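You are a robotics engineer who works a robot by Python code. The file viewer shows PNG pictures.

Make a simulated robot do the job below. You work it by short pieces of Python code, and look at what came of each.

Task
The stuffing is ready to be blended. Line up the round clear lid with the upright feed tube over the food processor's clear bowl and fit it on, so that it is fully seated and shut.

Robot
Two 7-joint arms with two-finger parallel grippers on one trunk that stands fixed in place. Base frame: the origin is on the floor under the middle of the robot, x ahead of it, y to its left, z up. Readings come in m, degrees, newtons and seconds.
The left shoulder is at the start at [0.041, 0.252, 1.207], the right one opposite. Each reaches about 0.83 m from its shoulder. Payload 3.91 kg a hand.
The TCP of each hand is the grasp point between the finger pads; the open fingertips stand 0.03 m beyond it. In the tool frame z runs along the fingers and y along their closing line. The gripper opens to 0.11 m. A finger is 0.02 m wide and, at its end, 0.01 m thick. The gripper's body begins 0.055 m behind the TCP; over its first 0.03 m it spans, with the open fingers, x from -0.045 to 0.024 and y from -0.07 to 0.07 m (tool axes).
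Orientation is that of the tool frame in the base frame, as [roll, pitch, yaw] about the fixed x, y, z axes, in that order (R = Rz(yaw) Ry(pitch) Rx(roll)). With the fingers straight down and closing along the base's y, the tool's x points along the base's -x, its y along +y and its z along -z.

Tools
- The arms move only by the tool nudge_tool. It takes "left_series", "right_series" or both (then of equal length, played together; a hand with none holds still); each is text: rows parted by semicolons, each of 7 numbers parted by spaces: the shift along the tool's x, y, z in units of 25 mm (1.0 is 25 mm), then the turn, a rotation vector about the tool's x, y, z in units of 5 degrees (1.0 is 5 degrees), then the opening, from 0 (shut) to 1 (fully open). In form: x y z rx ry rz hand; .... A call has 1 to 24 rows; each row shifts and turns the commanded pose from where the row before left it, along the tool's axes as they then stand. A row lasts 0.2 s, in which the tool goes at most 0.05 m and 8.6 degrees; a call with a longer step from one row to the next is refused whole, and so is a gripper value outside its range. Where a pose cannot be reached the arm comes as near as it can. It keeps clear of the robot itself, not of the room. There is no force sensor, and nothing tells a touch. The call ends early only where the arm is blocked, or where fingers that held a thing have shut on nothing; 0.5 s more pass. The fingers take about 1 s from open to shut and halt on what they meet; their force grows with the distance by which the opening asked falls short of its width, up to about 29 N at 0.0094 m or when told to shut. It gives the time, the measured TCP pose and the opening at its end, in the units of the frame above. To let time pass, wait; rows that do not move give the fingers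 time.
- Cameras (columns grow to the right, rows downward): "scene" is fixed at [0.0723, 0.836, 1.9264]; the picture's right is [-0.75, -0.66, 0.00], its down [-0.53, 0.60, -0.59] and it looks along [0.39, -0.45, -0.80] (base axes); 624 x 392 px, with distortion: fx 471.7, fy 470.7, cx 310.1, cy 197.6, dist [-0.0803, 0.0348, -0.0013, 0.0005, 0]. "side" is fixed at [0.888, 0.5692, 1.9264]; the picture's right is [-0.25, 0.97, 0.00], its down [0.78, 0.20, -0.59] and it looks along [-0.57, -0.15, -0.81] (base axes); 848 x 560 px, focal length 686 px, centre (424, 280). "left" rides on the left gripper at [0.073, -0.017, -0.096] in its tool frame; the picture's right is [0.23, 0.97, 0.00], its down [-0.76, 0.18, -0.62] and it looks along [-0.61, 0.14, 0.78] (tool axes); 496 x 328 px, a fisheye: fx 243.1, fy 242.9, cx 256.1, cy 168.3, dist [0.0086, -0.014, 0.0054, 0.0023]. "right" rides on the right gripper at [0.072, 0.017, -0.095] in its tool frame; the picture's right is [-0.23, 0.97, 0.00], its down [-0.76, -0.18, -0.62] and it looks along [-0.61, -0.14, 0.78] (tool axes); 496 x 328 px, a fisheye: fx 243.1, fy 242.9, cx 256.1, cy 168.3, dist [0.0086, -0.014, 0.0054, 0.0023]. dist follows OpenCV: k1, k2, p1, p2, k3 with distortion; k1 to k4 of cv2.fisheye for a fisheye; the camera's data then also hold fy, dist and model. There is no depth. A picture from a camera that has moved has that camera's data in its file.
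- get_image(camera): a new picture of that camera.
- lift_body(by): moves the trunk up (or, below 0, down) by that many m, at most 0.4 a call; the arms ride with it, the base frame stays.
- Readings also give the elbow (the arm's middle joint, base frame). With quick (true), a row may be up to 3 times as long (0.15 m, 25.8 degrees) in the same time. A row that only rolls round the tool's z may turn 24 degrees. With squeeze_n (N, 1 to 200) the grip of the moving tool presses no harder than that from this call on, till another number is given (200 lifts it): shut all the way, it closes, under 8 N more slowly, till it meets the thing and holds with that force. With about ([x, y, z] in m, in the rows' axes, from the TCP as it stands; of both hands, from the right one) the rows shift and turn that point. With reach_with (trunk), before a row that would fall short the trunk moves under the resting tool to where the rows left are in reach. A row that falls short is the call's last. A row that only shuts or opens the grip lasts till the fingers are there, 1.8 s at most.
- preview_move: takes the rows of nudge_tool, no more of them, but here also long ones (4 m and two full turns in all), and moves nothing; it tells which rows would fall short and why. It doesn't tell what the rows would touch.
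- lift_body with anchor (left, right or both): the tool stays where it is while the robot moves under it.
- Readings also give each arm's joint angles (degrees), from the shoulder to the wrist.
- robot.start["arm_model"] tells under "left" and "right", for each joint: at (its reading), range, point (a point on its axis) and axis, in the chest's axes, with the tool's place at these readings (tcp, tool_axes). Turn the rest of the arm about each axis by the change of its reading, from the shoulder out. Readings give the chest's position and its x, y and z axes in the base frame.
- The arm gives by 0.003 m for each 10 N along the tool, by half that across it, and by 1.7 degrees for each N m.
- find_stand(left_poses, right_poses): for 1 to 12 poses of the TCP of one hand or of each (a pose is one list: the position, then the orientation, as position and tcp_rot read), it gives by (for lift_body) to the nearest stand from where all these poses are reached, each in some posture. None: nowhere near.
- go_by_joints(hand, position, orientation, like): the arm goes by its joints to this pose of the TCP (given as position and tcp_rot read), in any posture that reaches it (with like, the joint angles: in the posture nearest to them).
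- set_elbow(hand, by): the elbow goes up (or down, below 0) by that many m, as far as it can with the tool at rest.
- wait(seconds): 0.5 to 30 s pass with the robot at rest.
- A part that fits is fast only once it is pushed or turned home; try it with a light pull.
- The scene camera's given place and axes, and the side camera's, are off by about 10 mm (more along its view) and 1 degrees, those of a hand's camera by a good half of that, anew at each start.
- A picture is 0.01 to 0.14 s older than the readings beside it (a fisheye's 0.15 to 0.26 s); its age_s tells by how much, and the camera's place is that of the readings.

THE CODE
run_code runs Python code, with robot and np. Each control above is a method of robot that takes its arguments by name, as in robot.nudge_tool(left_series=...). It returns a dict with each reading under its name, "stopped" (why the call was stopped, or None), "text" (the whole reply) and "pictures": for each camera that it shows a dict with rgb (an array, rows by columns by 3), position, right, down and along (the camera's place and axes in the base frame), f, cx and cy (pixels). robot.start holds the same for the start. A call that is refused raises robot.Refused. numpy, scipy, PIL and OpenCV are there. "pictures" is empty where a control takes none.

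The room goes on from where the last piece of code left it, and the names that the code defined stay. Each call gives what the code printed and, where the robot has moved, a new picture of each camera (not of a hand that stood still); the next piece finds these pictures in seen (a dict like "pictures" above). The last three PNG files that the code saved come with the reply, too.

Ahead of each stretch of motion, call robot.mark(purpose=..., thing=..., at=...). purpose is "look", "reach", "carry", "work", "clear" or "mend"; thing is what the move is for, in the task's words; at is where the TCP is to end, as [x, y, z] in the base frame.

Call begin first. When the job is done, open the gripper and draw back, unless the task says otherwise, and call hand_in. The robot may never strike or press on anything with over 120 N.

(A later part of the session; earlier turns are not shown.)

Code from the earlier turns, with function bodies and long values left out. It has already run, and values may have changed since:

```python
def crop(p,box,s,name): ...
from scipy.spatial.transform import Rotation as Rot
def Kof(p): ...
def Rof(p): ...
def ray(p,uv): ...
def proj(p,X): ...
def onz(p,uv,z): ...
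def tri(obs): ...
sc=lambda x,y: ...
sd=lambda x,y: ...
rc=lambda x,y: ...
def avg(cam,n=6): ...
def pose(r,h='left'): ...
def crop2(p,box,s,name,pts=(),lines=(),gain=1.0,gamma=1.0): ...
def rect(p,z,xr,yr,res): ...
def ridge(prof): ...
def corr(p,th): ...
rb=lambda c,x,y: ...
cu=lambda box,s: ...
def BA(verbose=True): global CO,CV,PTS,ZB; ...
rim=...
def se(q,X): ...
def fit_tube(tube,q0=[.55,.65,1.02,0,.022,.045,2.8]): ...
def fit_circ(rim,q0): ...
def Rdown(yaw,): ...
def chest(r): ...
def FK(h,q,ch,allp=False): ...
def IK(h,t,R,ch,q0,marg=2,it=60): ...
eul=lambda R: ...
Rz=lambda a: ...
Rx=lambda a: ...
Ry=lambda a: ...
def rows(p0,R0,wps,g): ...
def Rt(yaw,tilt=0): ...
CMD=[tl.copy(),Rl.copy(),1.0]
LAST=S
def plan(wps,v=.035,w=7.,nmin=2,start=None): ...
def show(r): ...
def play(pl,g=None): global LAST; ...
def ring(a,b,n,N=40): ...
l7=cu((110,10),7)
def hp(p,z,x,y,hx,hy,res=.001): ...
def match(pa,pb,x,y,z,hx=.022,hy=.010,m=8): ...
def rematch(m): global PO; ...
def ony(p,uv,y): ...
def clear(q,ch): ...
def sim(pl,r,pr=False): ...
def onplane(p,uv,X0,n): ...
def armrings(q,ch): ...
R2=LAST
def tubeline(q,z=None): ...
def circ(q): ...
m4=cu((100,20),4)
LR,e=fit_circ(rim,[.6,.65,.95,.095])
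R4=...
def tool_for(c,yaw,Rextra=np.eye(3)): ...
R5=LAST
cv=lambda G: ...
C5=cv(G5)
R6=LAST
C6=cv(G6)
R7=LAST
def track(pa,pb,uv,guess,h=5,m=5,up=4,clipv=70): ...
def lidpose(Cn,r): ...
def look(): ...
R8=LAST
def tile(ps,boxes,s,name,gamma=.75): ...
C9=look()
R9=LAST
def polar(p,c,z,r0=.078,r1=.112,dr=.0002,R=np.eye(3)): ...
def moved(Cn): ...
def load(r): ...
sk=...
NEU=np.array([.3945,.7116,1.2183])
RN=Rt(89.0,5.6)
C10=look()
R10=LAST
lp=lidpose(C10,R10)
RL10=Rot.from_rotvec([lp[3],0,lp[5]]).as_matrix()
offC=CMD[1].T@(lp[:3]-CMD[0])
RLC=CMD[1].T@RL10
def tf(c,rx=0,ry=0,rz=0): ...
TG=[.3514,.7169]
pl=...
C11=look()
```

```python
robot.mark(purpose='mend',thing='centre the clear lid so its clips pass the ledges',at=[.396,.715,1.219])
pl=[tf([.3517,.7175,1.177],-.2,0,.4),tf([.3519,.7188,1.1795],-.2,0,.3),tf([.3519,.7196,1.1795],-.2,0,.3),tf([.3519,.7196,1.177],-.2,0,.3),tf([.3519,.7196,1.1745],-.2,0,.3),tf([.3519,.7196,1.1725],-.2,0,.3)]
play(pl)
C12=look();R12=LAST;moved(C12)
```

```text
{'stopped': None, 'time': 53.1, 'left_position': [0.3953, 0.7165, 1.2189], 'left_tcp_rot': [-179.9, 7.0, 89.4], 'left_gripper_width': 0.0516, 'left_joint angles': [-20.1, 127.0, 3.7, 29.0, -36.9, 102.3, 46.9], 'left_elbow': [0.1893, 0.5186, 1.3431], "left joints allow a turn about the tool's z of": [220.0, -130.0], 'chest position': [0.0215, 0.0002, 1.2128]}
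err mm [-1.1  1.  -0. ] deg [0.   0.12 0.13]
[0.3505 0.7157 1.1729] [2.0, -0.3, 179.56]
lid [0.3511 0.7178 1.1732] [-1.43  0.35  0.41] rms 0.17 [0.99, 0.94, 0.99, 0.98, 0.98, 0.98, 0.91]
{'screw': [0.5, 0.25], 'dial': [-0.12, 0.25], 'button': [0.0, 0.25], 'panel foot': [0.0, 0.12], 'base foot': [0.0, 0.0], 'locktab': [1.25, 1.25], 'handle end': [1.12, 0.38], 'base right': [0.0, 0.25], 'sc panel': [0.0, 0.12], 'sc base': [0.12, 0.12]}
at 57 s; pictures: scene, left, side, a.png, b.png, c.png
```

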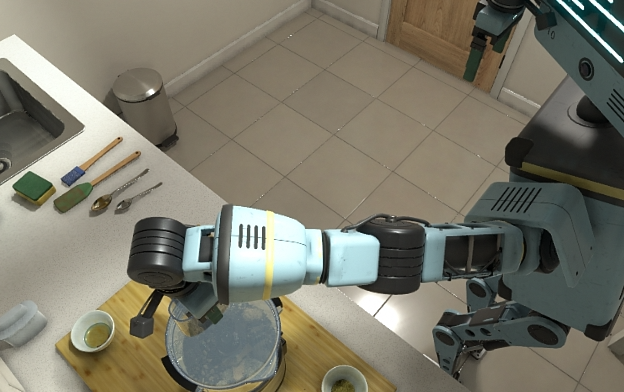

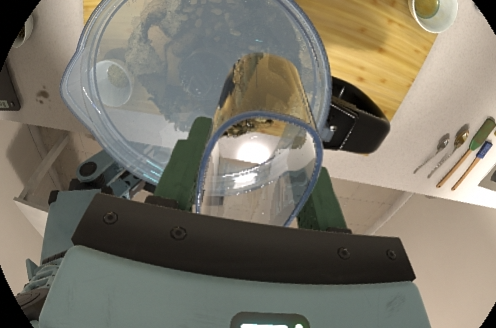

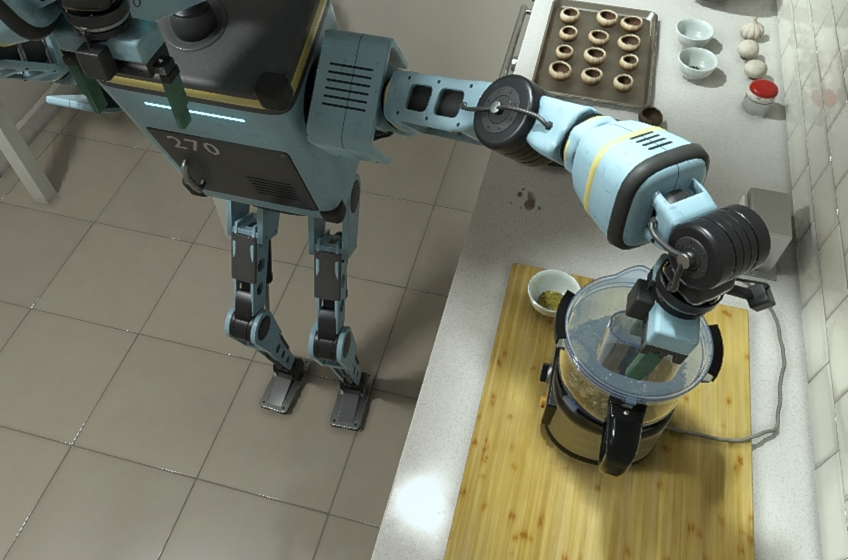

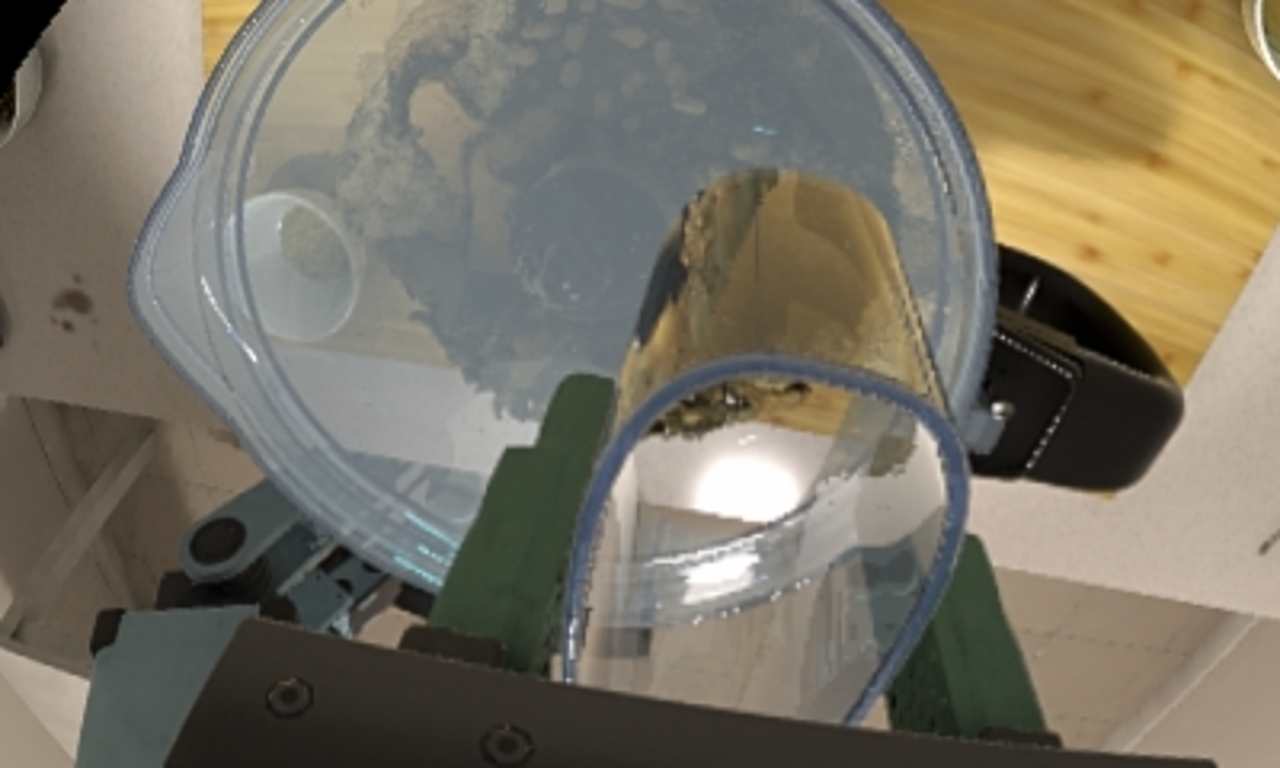

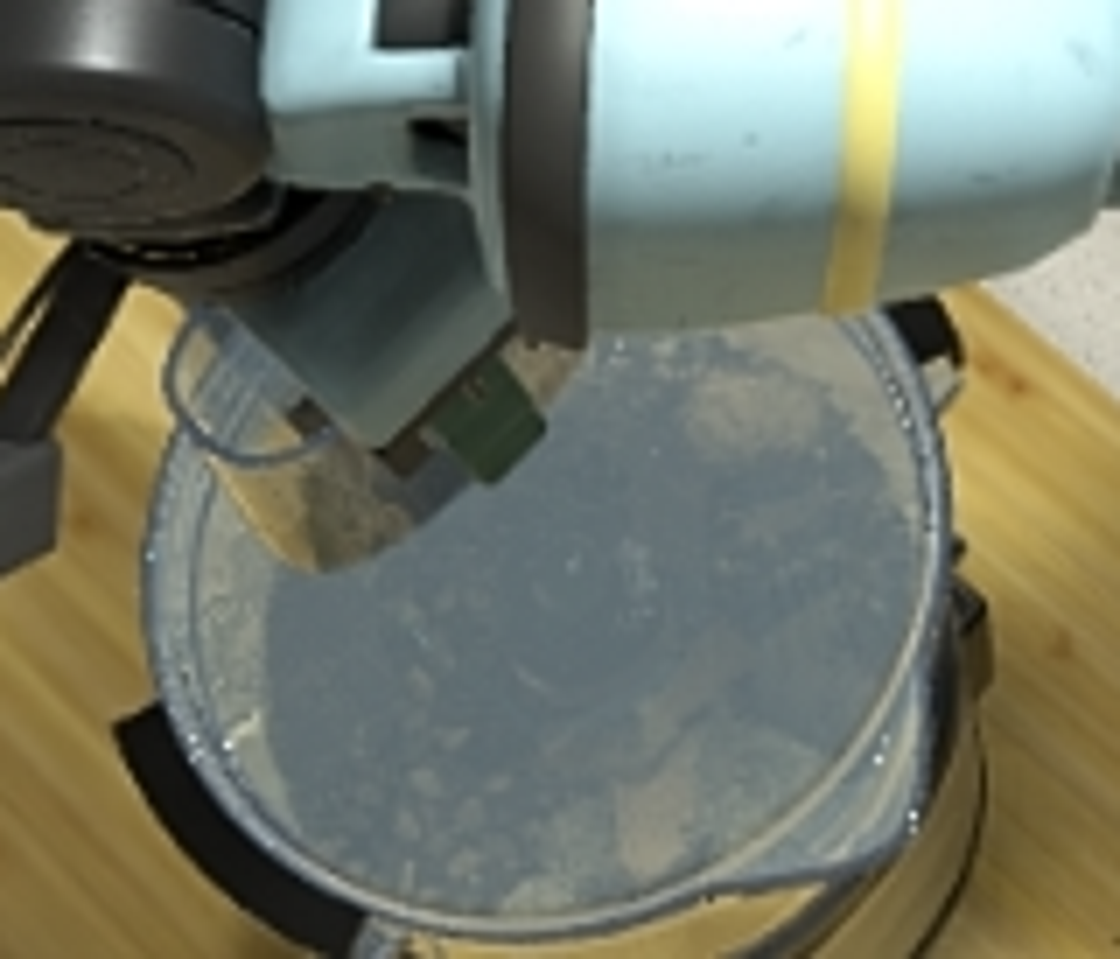

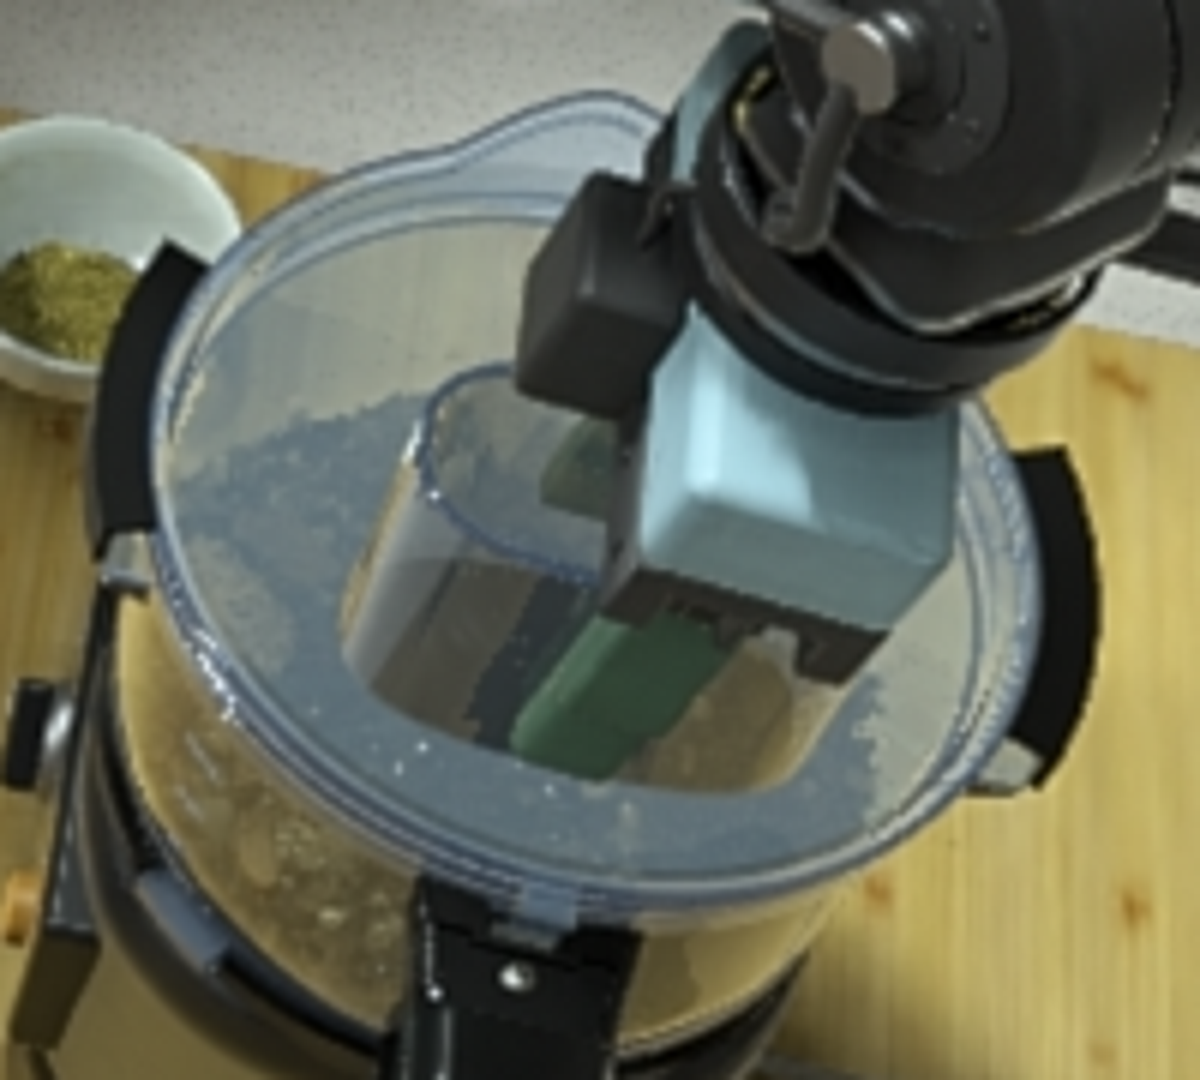

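```python
robot.mark(purpose='work',thing='press the clear lid home on the bowl',at=[.396,.713,1.215])
pl=[tf([.3519,.7186,1.1725],-.2,0,.3),tf([.3519,.7183,1.1722],0,0,.3),tf([.3519,.7183,1.1712],.5,0,.3),tf([.3519,.7183,1.1700],1.0,0,.3),tf([.3519,.7185,1.168],1.1,-.1,.3),tf([.3519,.719,1.165],1.1,-.2,.3)]
play(pl)
C13=look();R13=LAST;moved(C13)
```

```text
{'stopped': None, 'time': 59.5, 'left_position': [0.3953, 0.7127, 1.2181], 'left_tcp_rot': [180.0, 6.2, 89.2], 'left_gripper_width': 0.0516, 'left_joint angles': [-17.0, 126.8, 2.4, 33.2, -38.1, 100.2, 48.5], 'left_elbow': [0.1836, 0.5198, 1.3516], "left joints allow a turn about the tool's z of": [220.0, -130.0], 'chest position': [0.0212, 0.0, 1.2129]}
err mm [-0.9 -1.1  6.6] deg [-0.5   0.21 -0.05]
[0.3506 0.7127 1.1721] [1.2, -0.2, 179.38]
lid [0.3505 0.7154 1.1723] [-0.7  -0.04 -0.04] rms 0.09 [0.99, 0.94, 0.98, 0.98, 0.98, 0.98, 0.98]
{'screw': [-1.62, -0.5], 'dial': [-0.5, 0.12], 'button': [-0.62, 0.25], 'panel foot': [-0.25, 0.0], 'base foot': [0.12, 0.0], 'locktab': [0.88, 1.88], 'handle end': [-0.75, -0.12], 'base right': [-0.75, 0.0], 'sc panel': [0.25, -0.12], 'sc base': [0.25, -0.12]}
at 63 s; pictures: scene, left, side, a.png, b.png, c.png
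```

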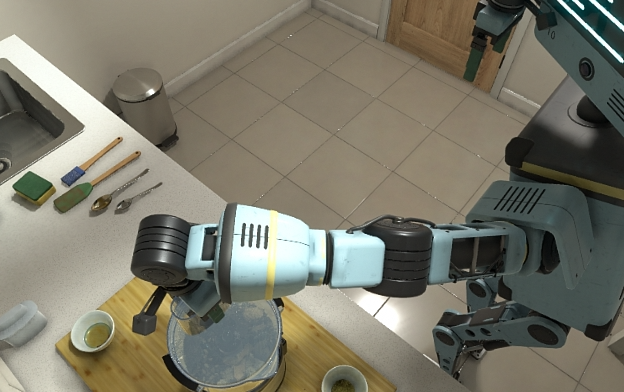

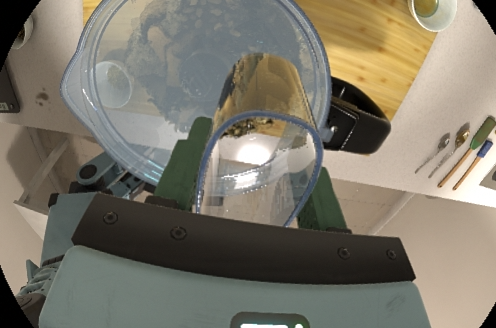

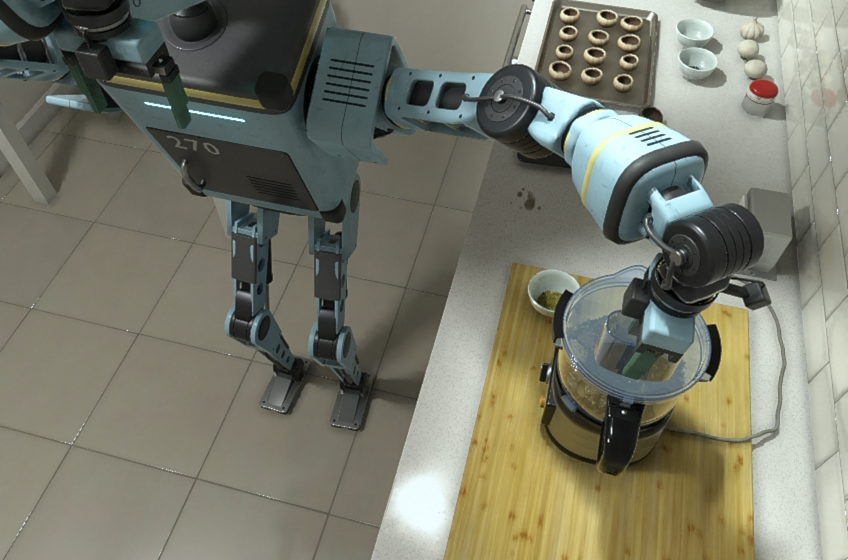

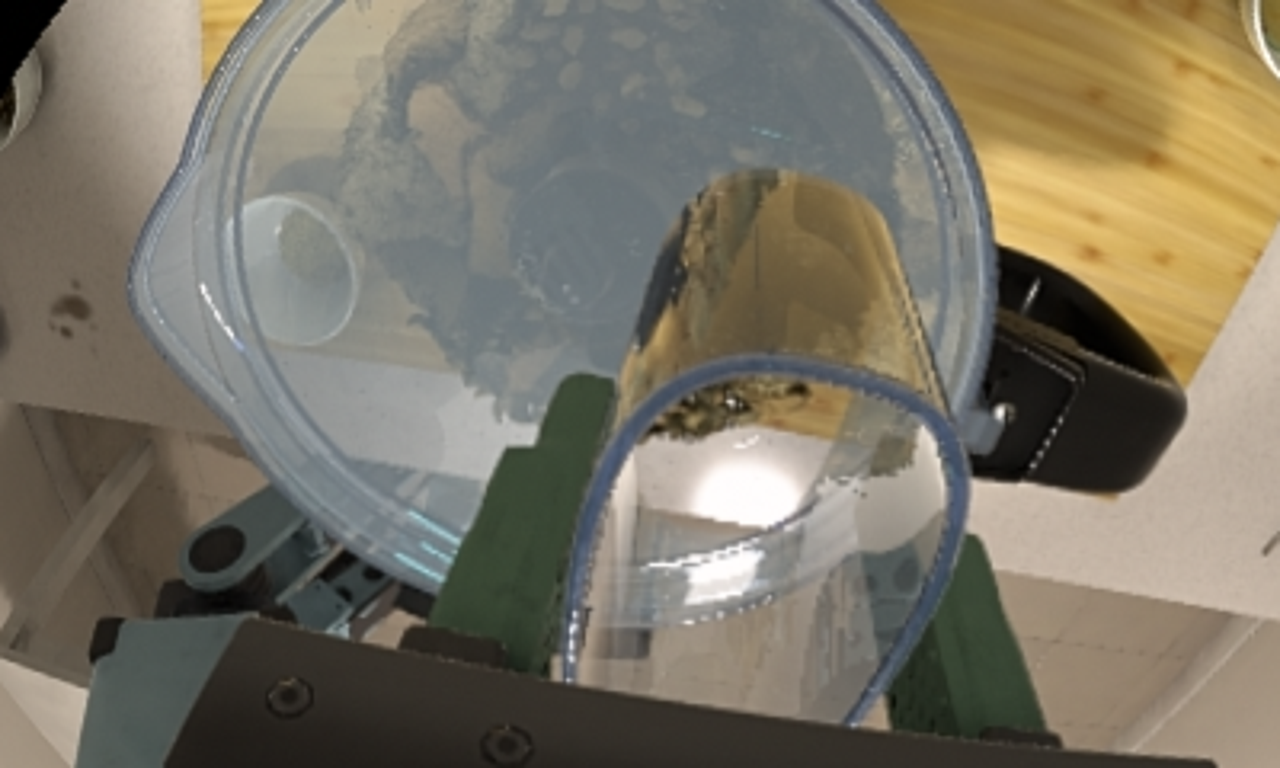

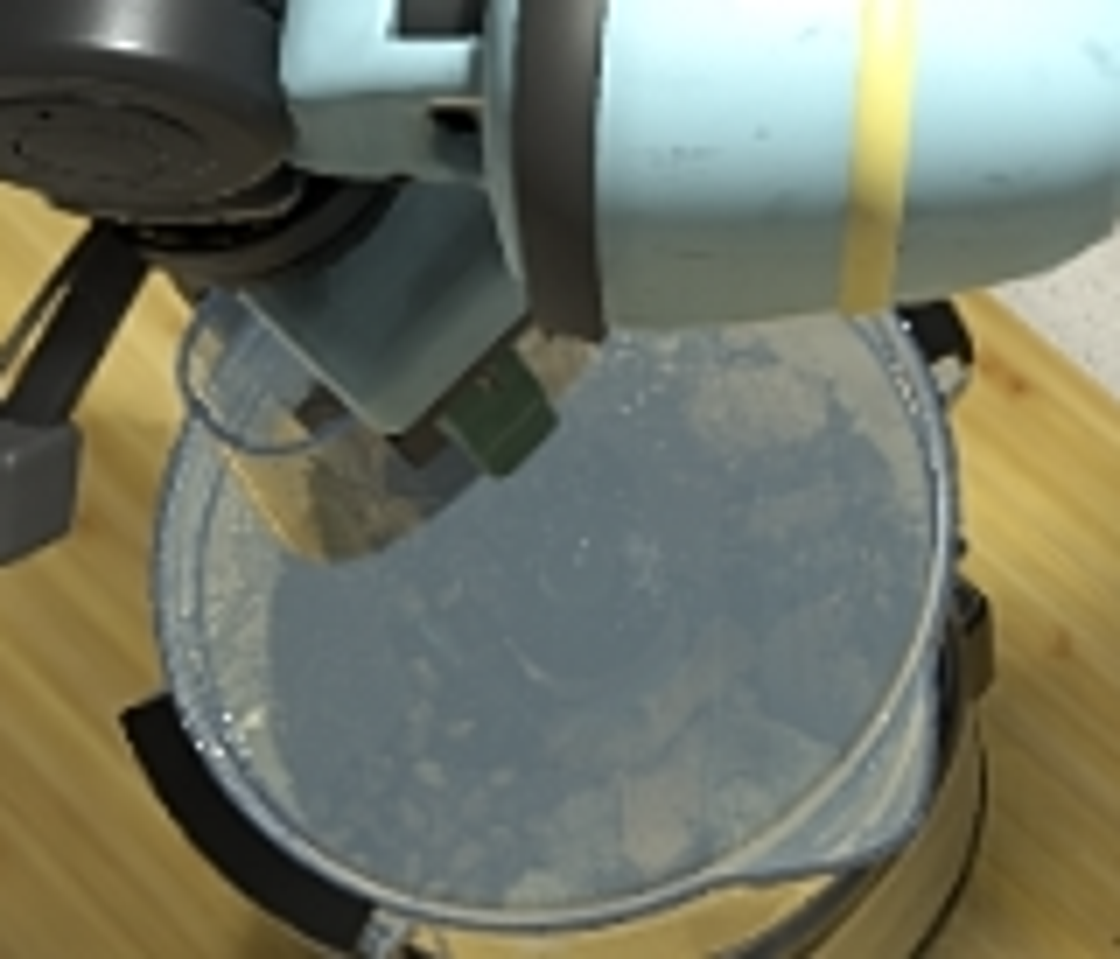

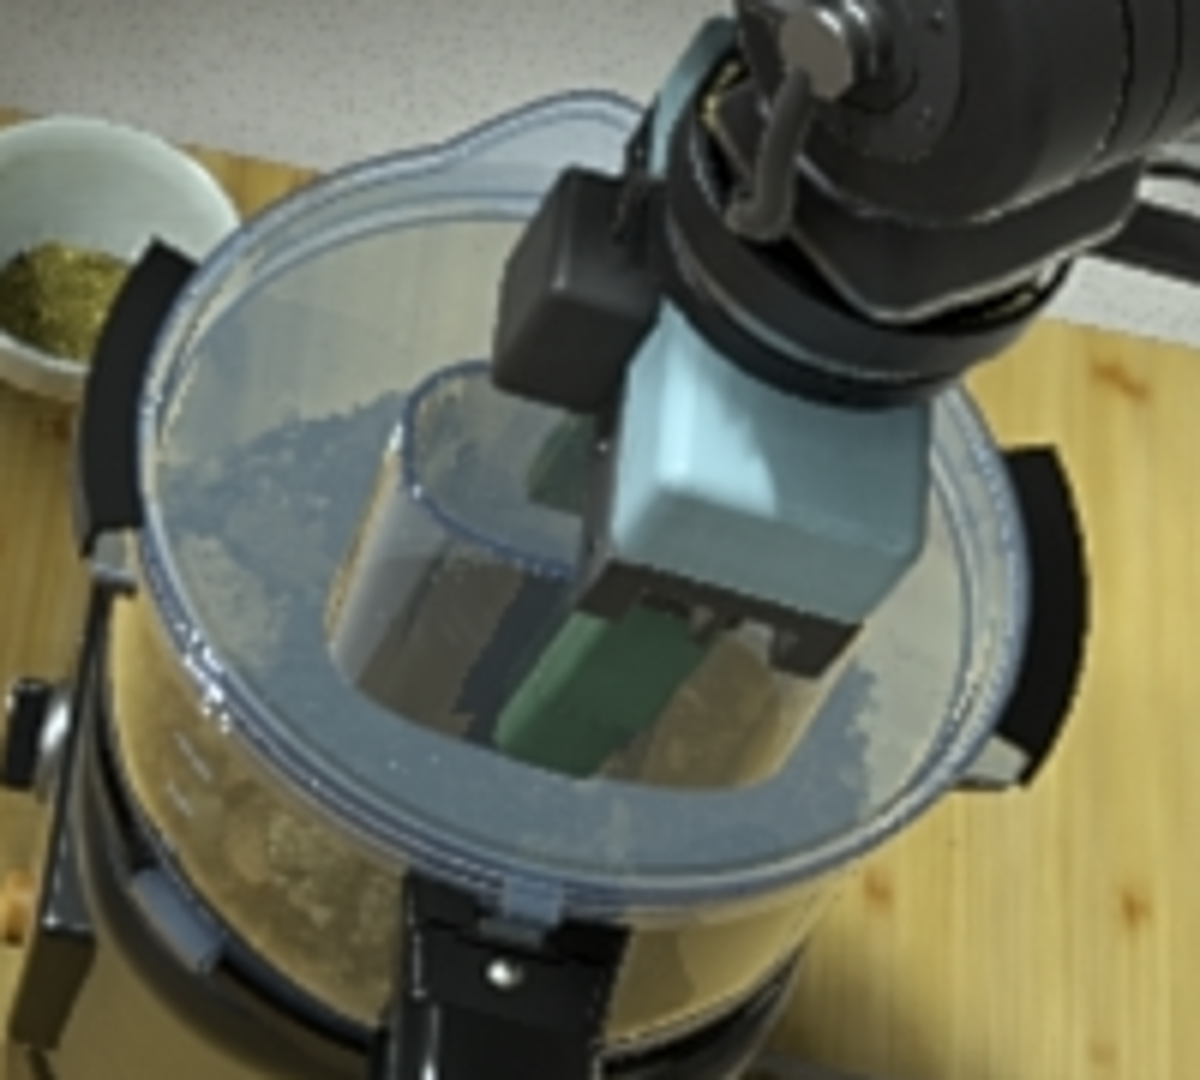

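```python
robot.mark(purpose='mend',thing='centre the clear lid so its clips pass the ledges',at=[.396,.714,1.220])
pl=[tf([.3521,.7196,1.1705],.4,0,.3),tf([.3522,.7196,1.1738],-.2,0,.3),tf([.3522,.7196,1.1738],-.2,0,.3),tf([.3522,.7184,1.1738],-.2,0,.3)]
play(pl)
C14=look();R14=LAST;moved(C14)
```

```text
{'stopped': None, 'time': 65.4, 'left_position': [0.3943, 0.7148, 1.2201], 'left_tcp_rot': [179.8, 6.9, 89.1], 'left_gripper_width': 0.0516, 'left_joint angles': [-18.8, 126.8, 3.2, 30.5, -37.2, 101.7, 47.3], 'left_elbow': [0.1843, 0.5157, 1.348], "left joints allow a turn about the tool's z of": [220.0, -130.0], 'chest position': [0.0215, 0.0006, 1.2128]}
err mm [-2.4  0.5 -0.1] deg [ 0.1  -0.18 -0.13]
[0.3498 0.7143 1.1739] [1.9, -0.01, 179.3]
lid [0.3507 0.7173 1.1734] [-1.7  -0.1   0.08] rms 0.14 [0.99, 0.95, 0.98, 0.97, 0.98, 0.97, 0.92]
{'screw': [-0.12, 0.12], 'dial': [-0.12, 0.12], 'button': [0.0, 0.0], 'panel foot': [0.0, 0.0], 'base foot': [0.0, 0.0], 'locktab': [-1.0, -0.75], 'handle end': [0.25, 0.0], 'base right': [0.0, 0.0], 'sc panel': [0.12, 0.12], 'sc base': [0.25, -0.12]}
at 69 s; pictures: scene, side, a.png, b.png, c.png
```

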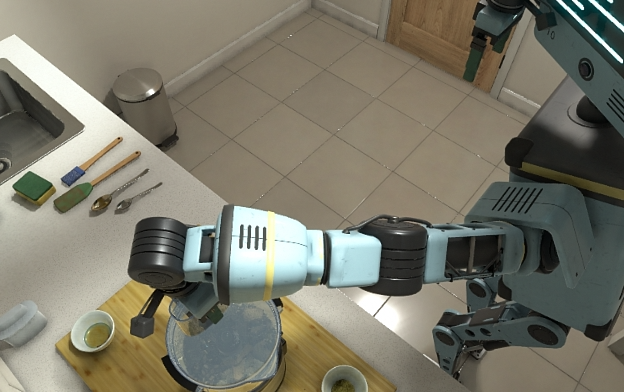

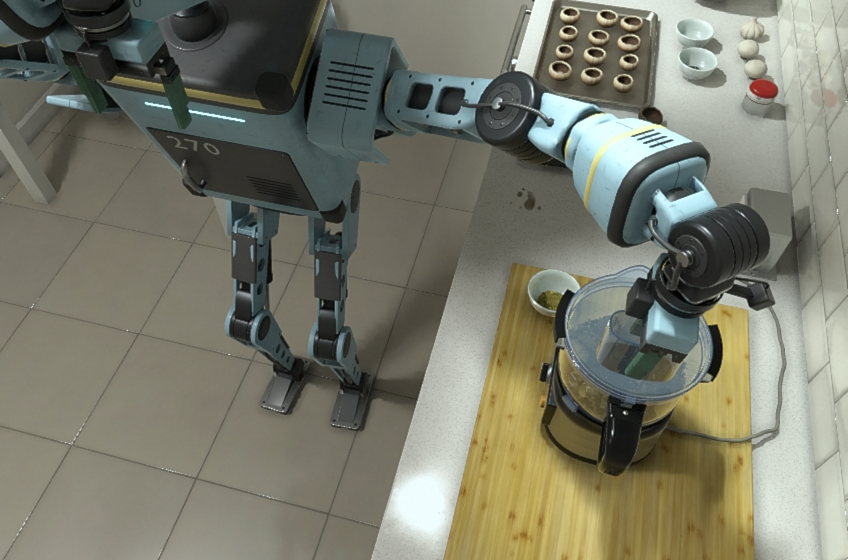

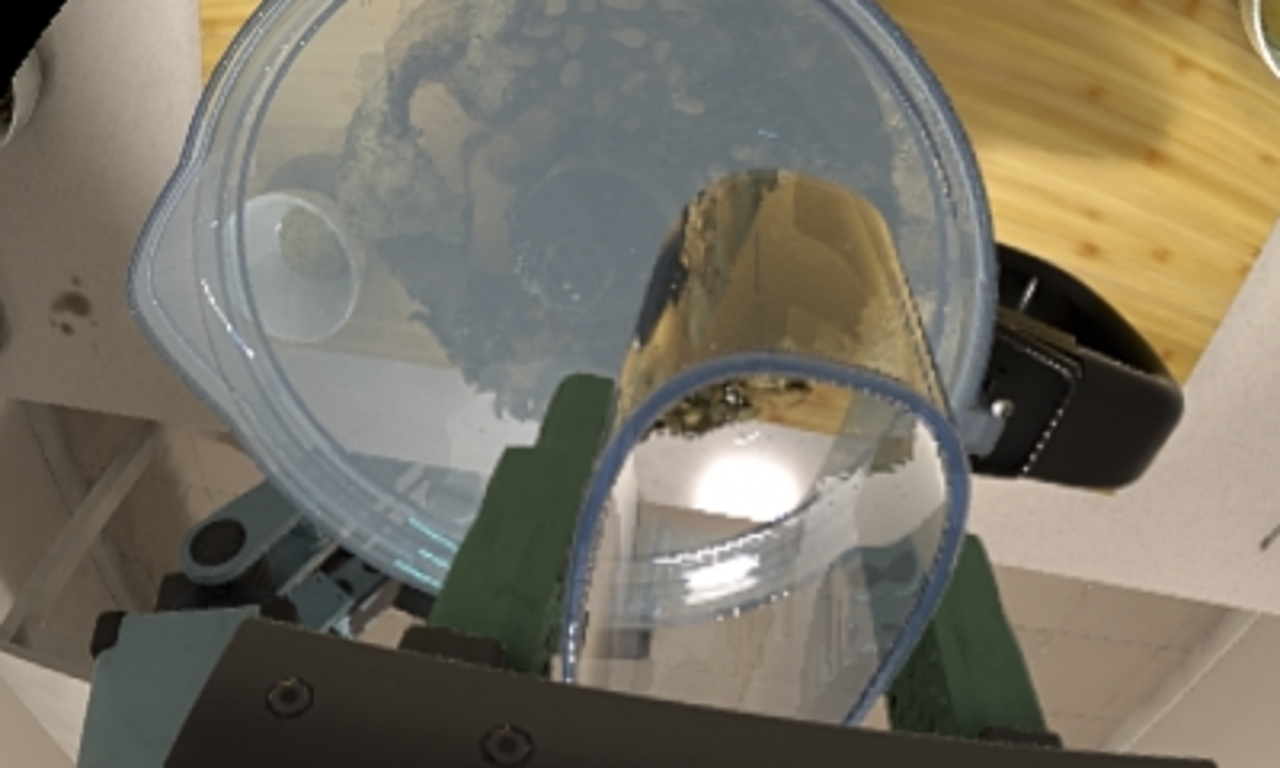

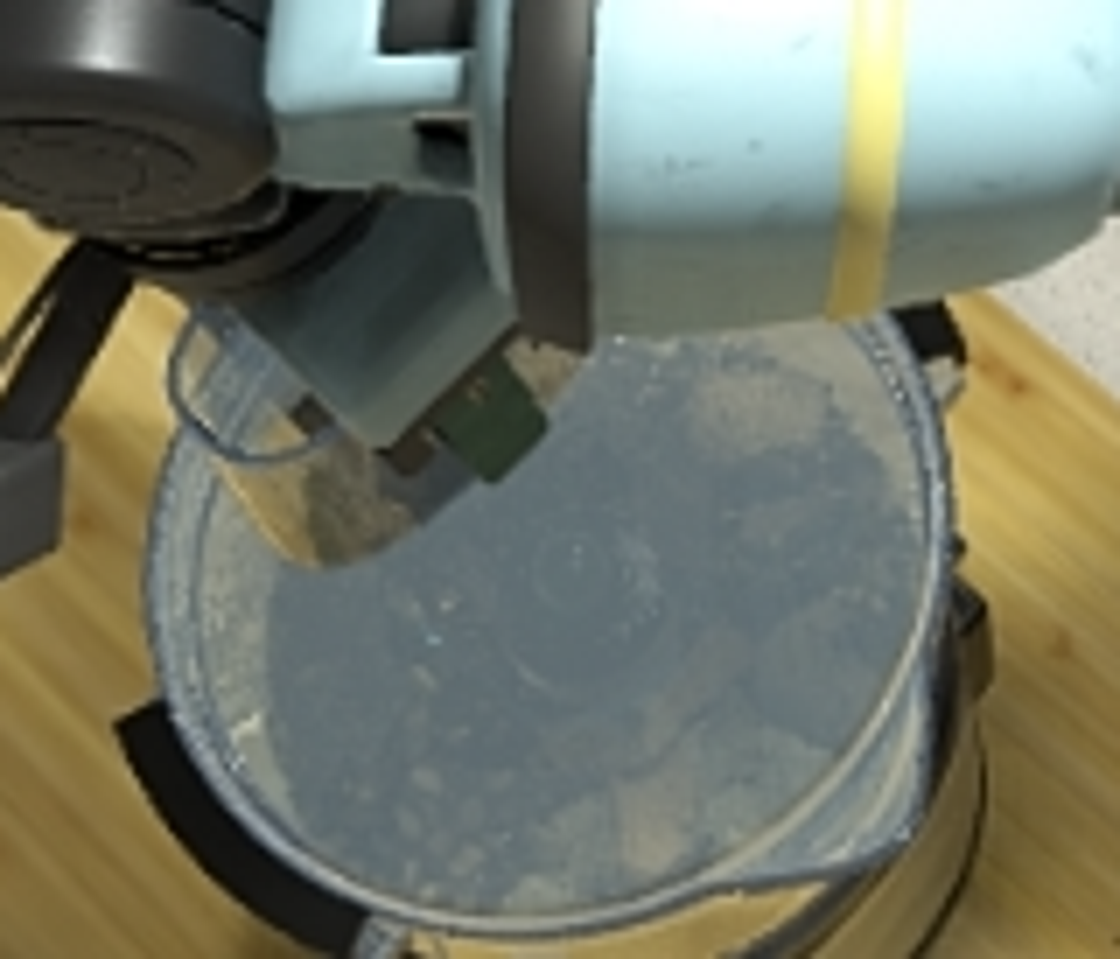

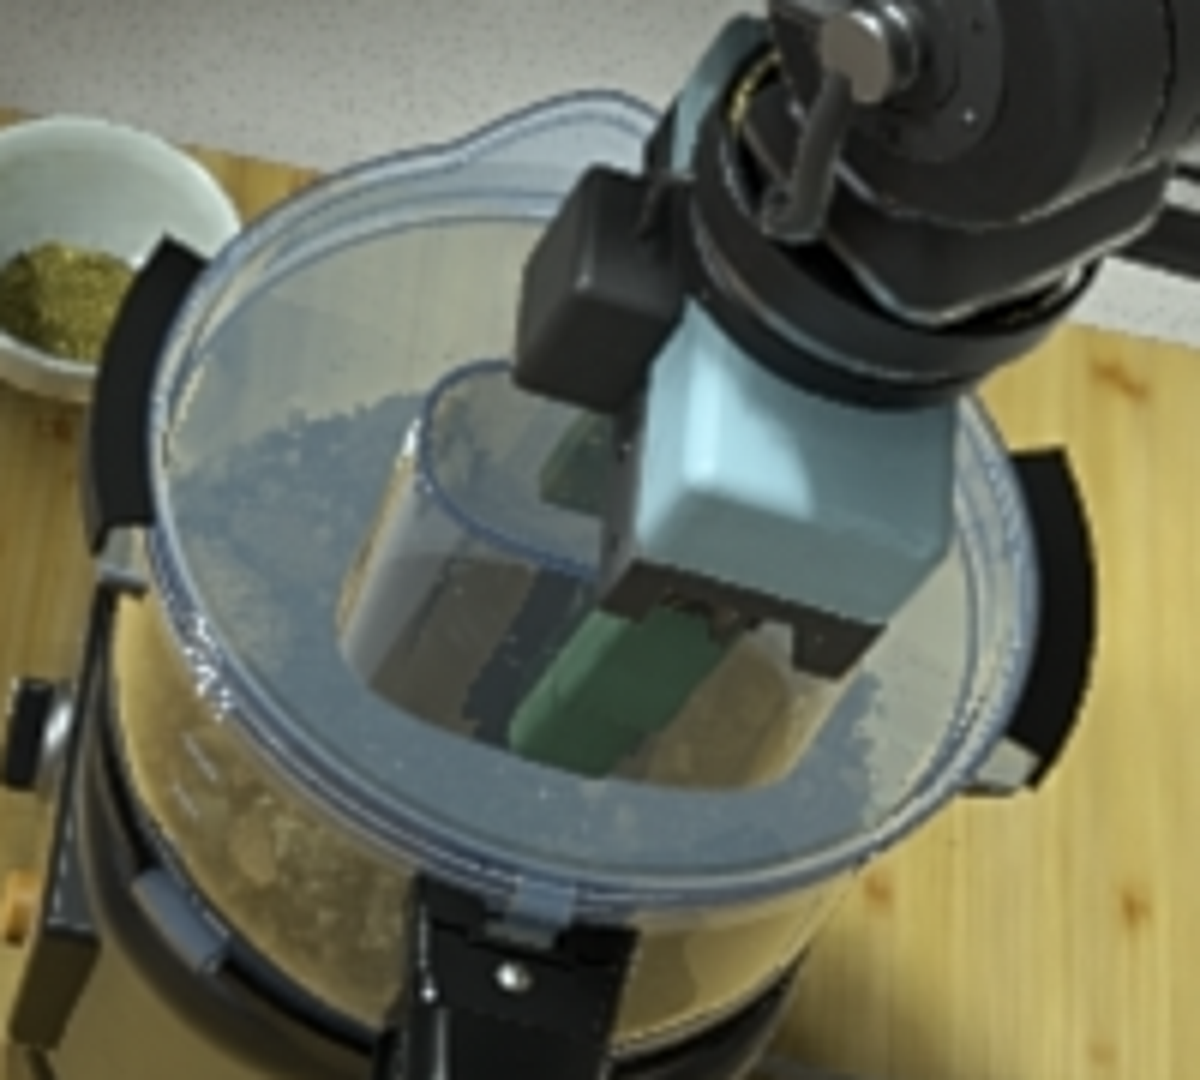

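```python
play([tf([.3508,.7181,1.1738],-.2,0,.2),tf([.3496,.7178,1.1738],-.2,0,.2)])
C15=look();R15=LAST;moved(C15)
```

```text
{'stopped': None, 'time': 74.1, 'left_position': [0.3942, 0.7141, 1.2189], 'left_tcp_rot': [179.6, 6.8, 89.0], 'left_gripper_width': 0.0516, 'left_joint angles': [-16.9, 126.6, 2.5, 32.6, -37.8, 100.7, 47.9], 'left_elbow': [0.1801, 0.5182, 1.3522], "left joints allow a turn about the tool's z of": [220.0, -130.0], 'chest position': [0.0232, 0.001, 1.2131]}
err mm [ 0.1  0.5 -1.3] deg [ 0.19 -0.38 -0.11]
[0.3498 0.7137 1.1726] [1.8, 0.19, 179.22]
lid [0.3503 0.717  1.1732] [-1.4  -0.25 -0.05] rms 0.09 [0.99, 0.95, 0.97, 0.98, 0.97, 0.97, 0.92]
{'screw': [-0.5, -0.12], 'dial': [-0.12, 0.12], 'button': [0.0, 0.0], 'panel foot': [-0.12, 0.12], 'base foot': [0.0, 0.0], 'locktab': [1.75, 2.5], 'handle end': [-0.38, 0.0], 'base right': [-0.12, 0.12], 'sc panel': [0.12, 0.12], 'sc base': [0.25, -0.12]}
at 78 s; pictures: scene, side, a.png, b.png, c.png
```

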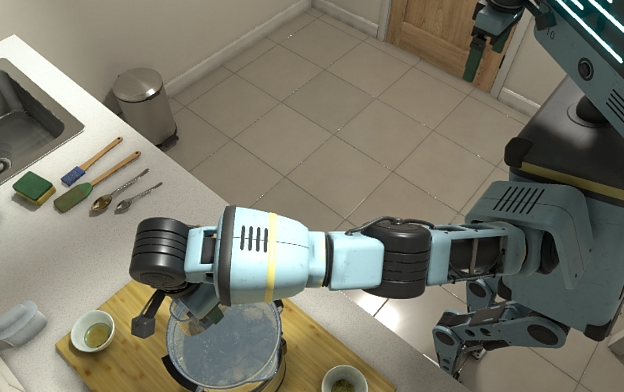

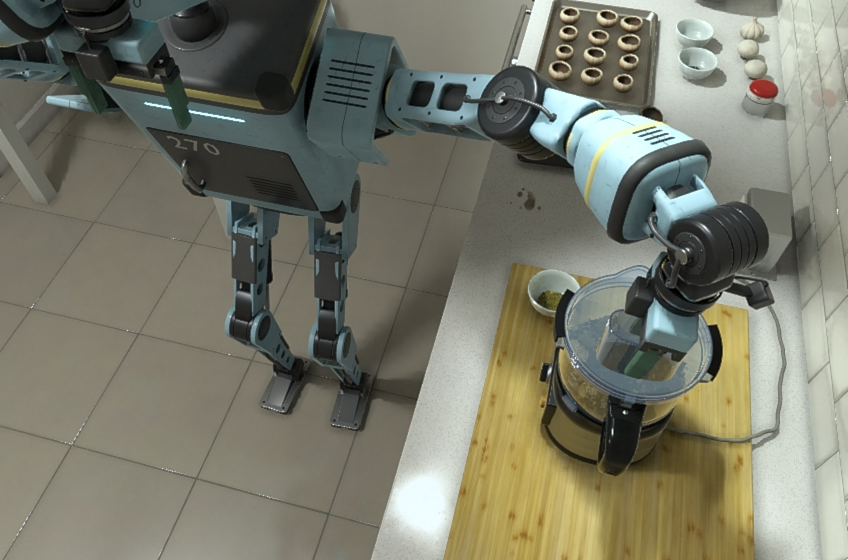

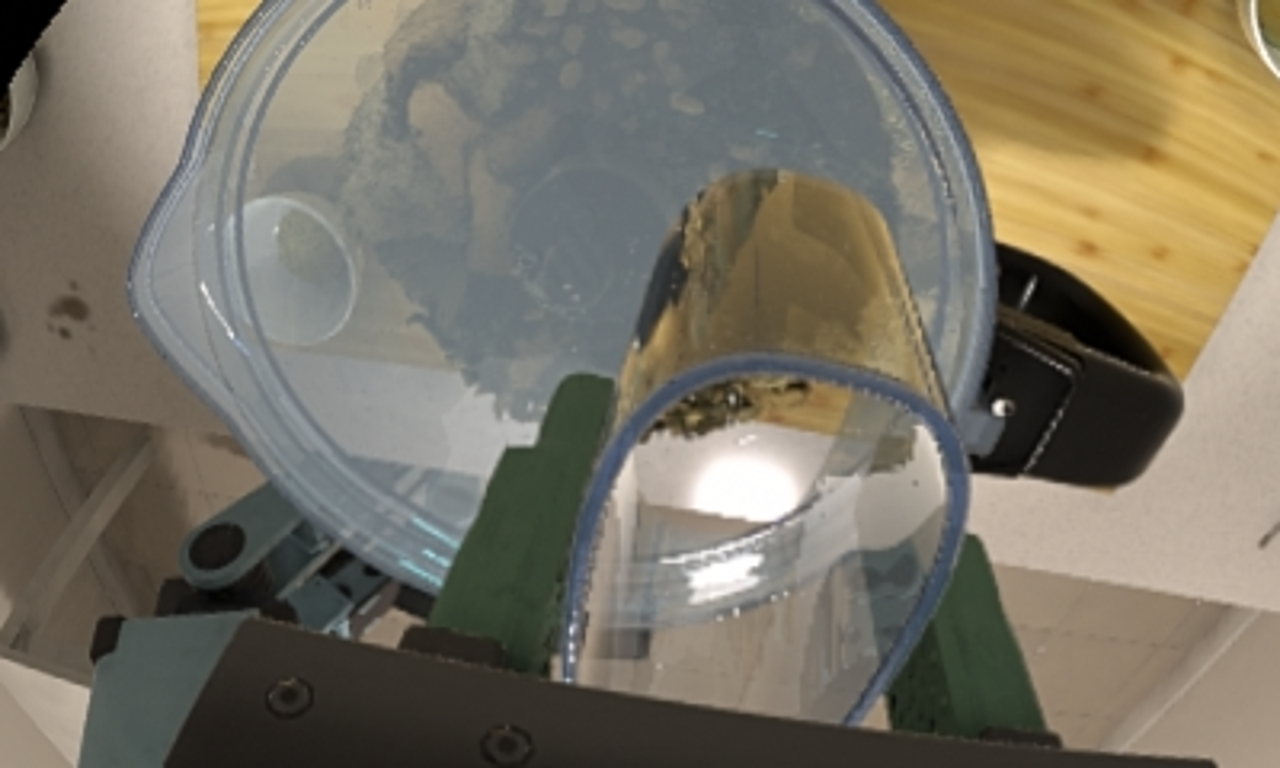

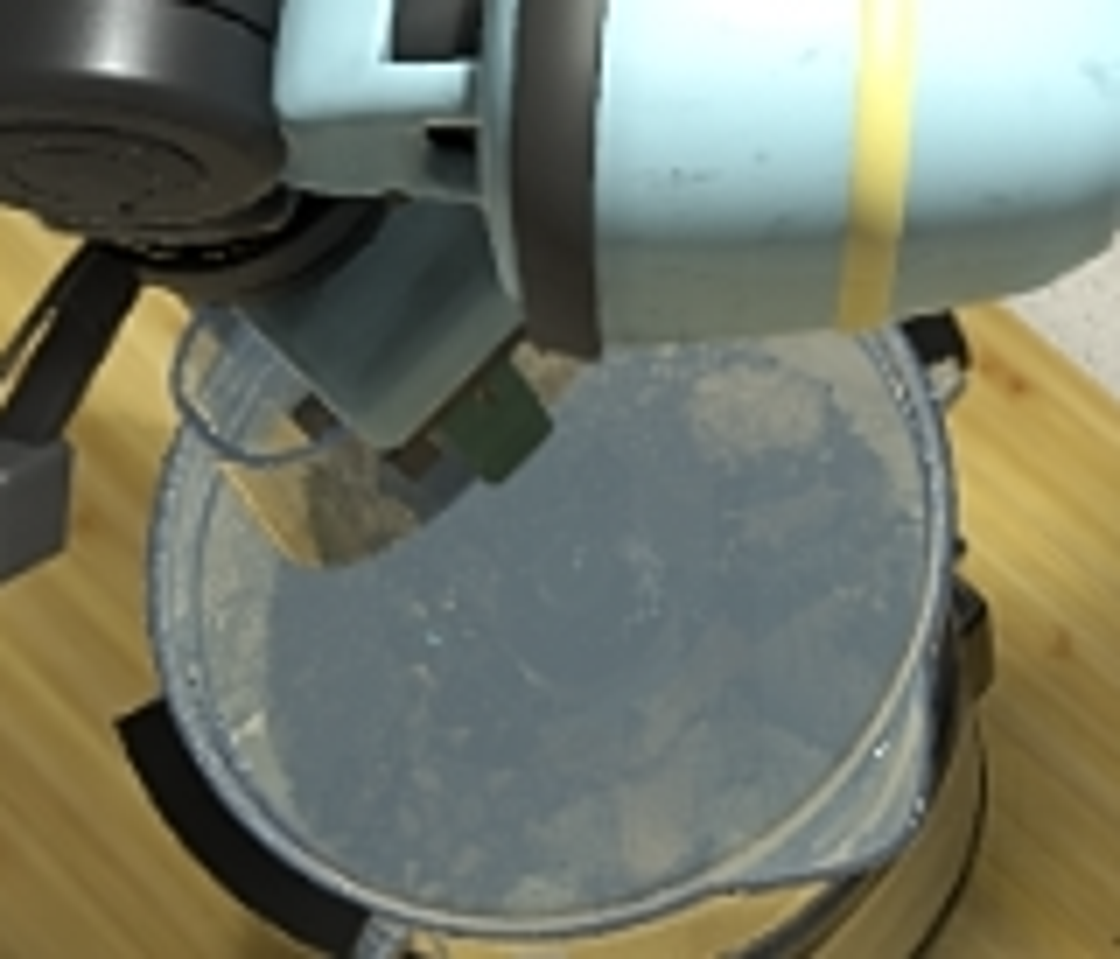

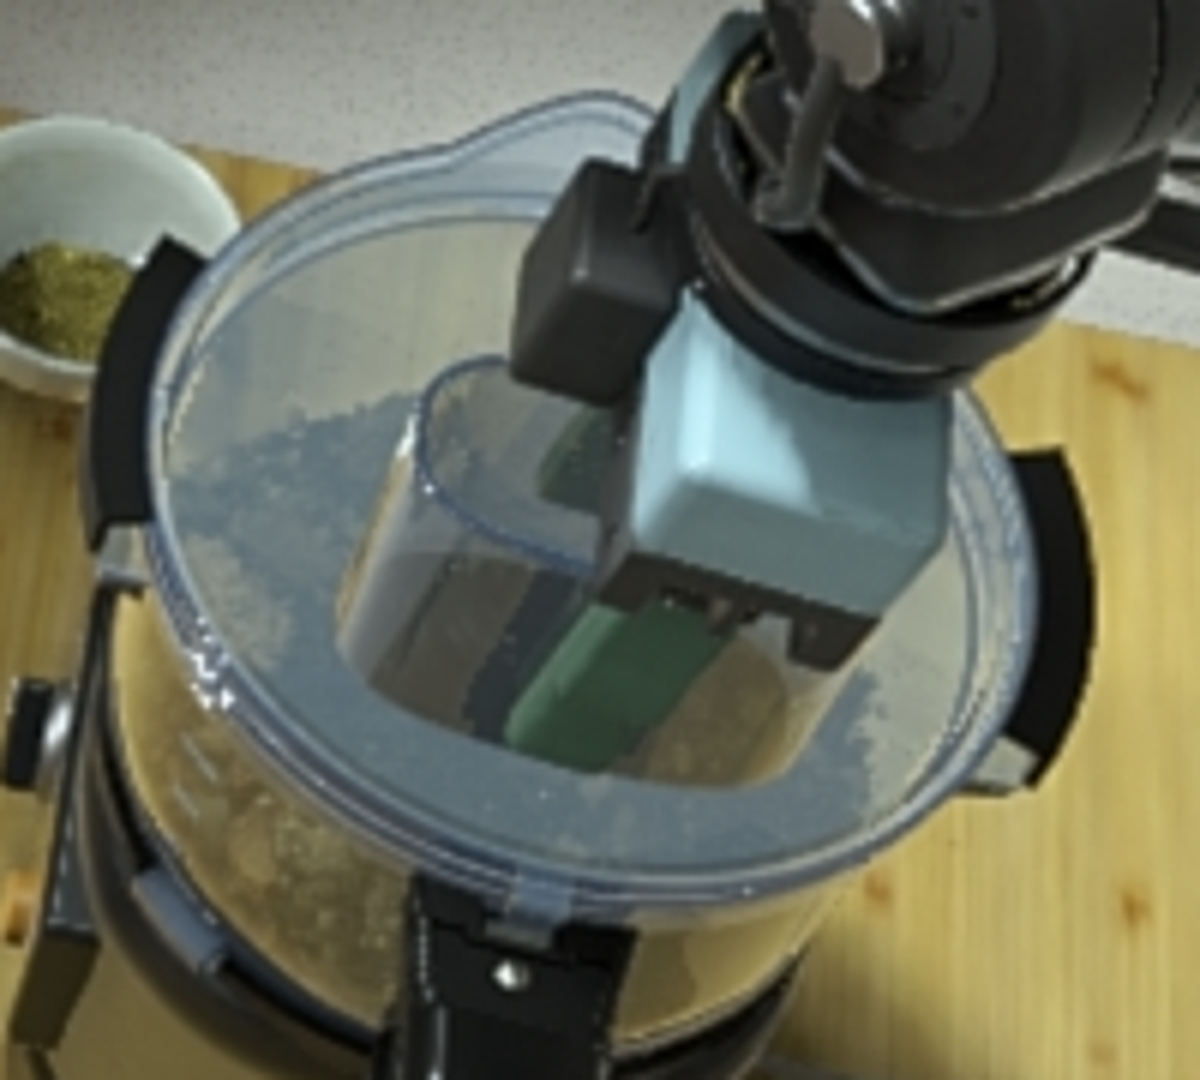

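```python
robot.mark(purpose='work',thing='press the clear lid home on the bowl',at=[.395,.712,1.216])
pl=[tf([.3503,.7176-.0004*k,1.1738-.0036*k],-.2+1.6*k,.1*k,.1) for k in(.15,.35,.55,.75,1)]
play(pl)
C16=look();R16=LAST;moved(C16)
```

```text
{'stopped': None, 'time': 80.6, 'left_position': [0.3954, 0.7117, 1.2191], 'left_tcp_rot': [180.0, 5.9, 88.7], 'left_gripper_width': 0.0516, 'left_joint angles': [-15.5, 125.7, 5.0, 35.5, -42.0, 99.9, 49.9], 'left_elbow': [0.1737, 0.5194, 1.3549], "left joints allow a turn about the tool's z of": [220.0, -130.0], 'chest position': [0.0209, 0.001, 1.2145]}
err mm [0.6 0.1 2.7] deg [-0.5  -0.09 -0.35]
[0.3507 0.7123 1.1731] [0.9, -0.2, 178.88]
lid [0.3499 0.715  1.1727] [-0.49  0.13 -0.42] rms 0.07 [0.99, 0.94, 0.96, 0.98, 0.97, 0.94, 0.98]
{'screw': [-2.0, -0.62], 'dial': [-0.5, 0.12], 'button': [-0.5, 0.12], 'panel foot': [-0.12, -0.25], 'base foot': [0.12, 0.0], 'locktab': [0.0, 1.12], 'handle end': [-2.25, -0.62], 'base right': [-0.5, 0.0], 'sc panel': [0.38, 0.12], 'sc base': [0.25, 0.0]}
at 85 s; pictures: scene, side, a.png, b.png, c.png
```

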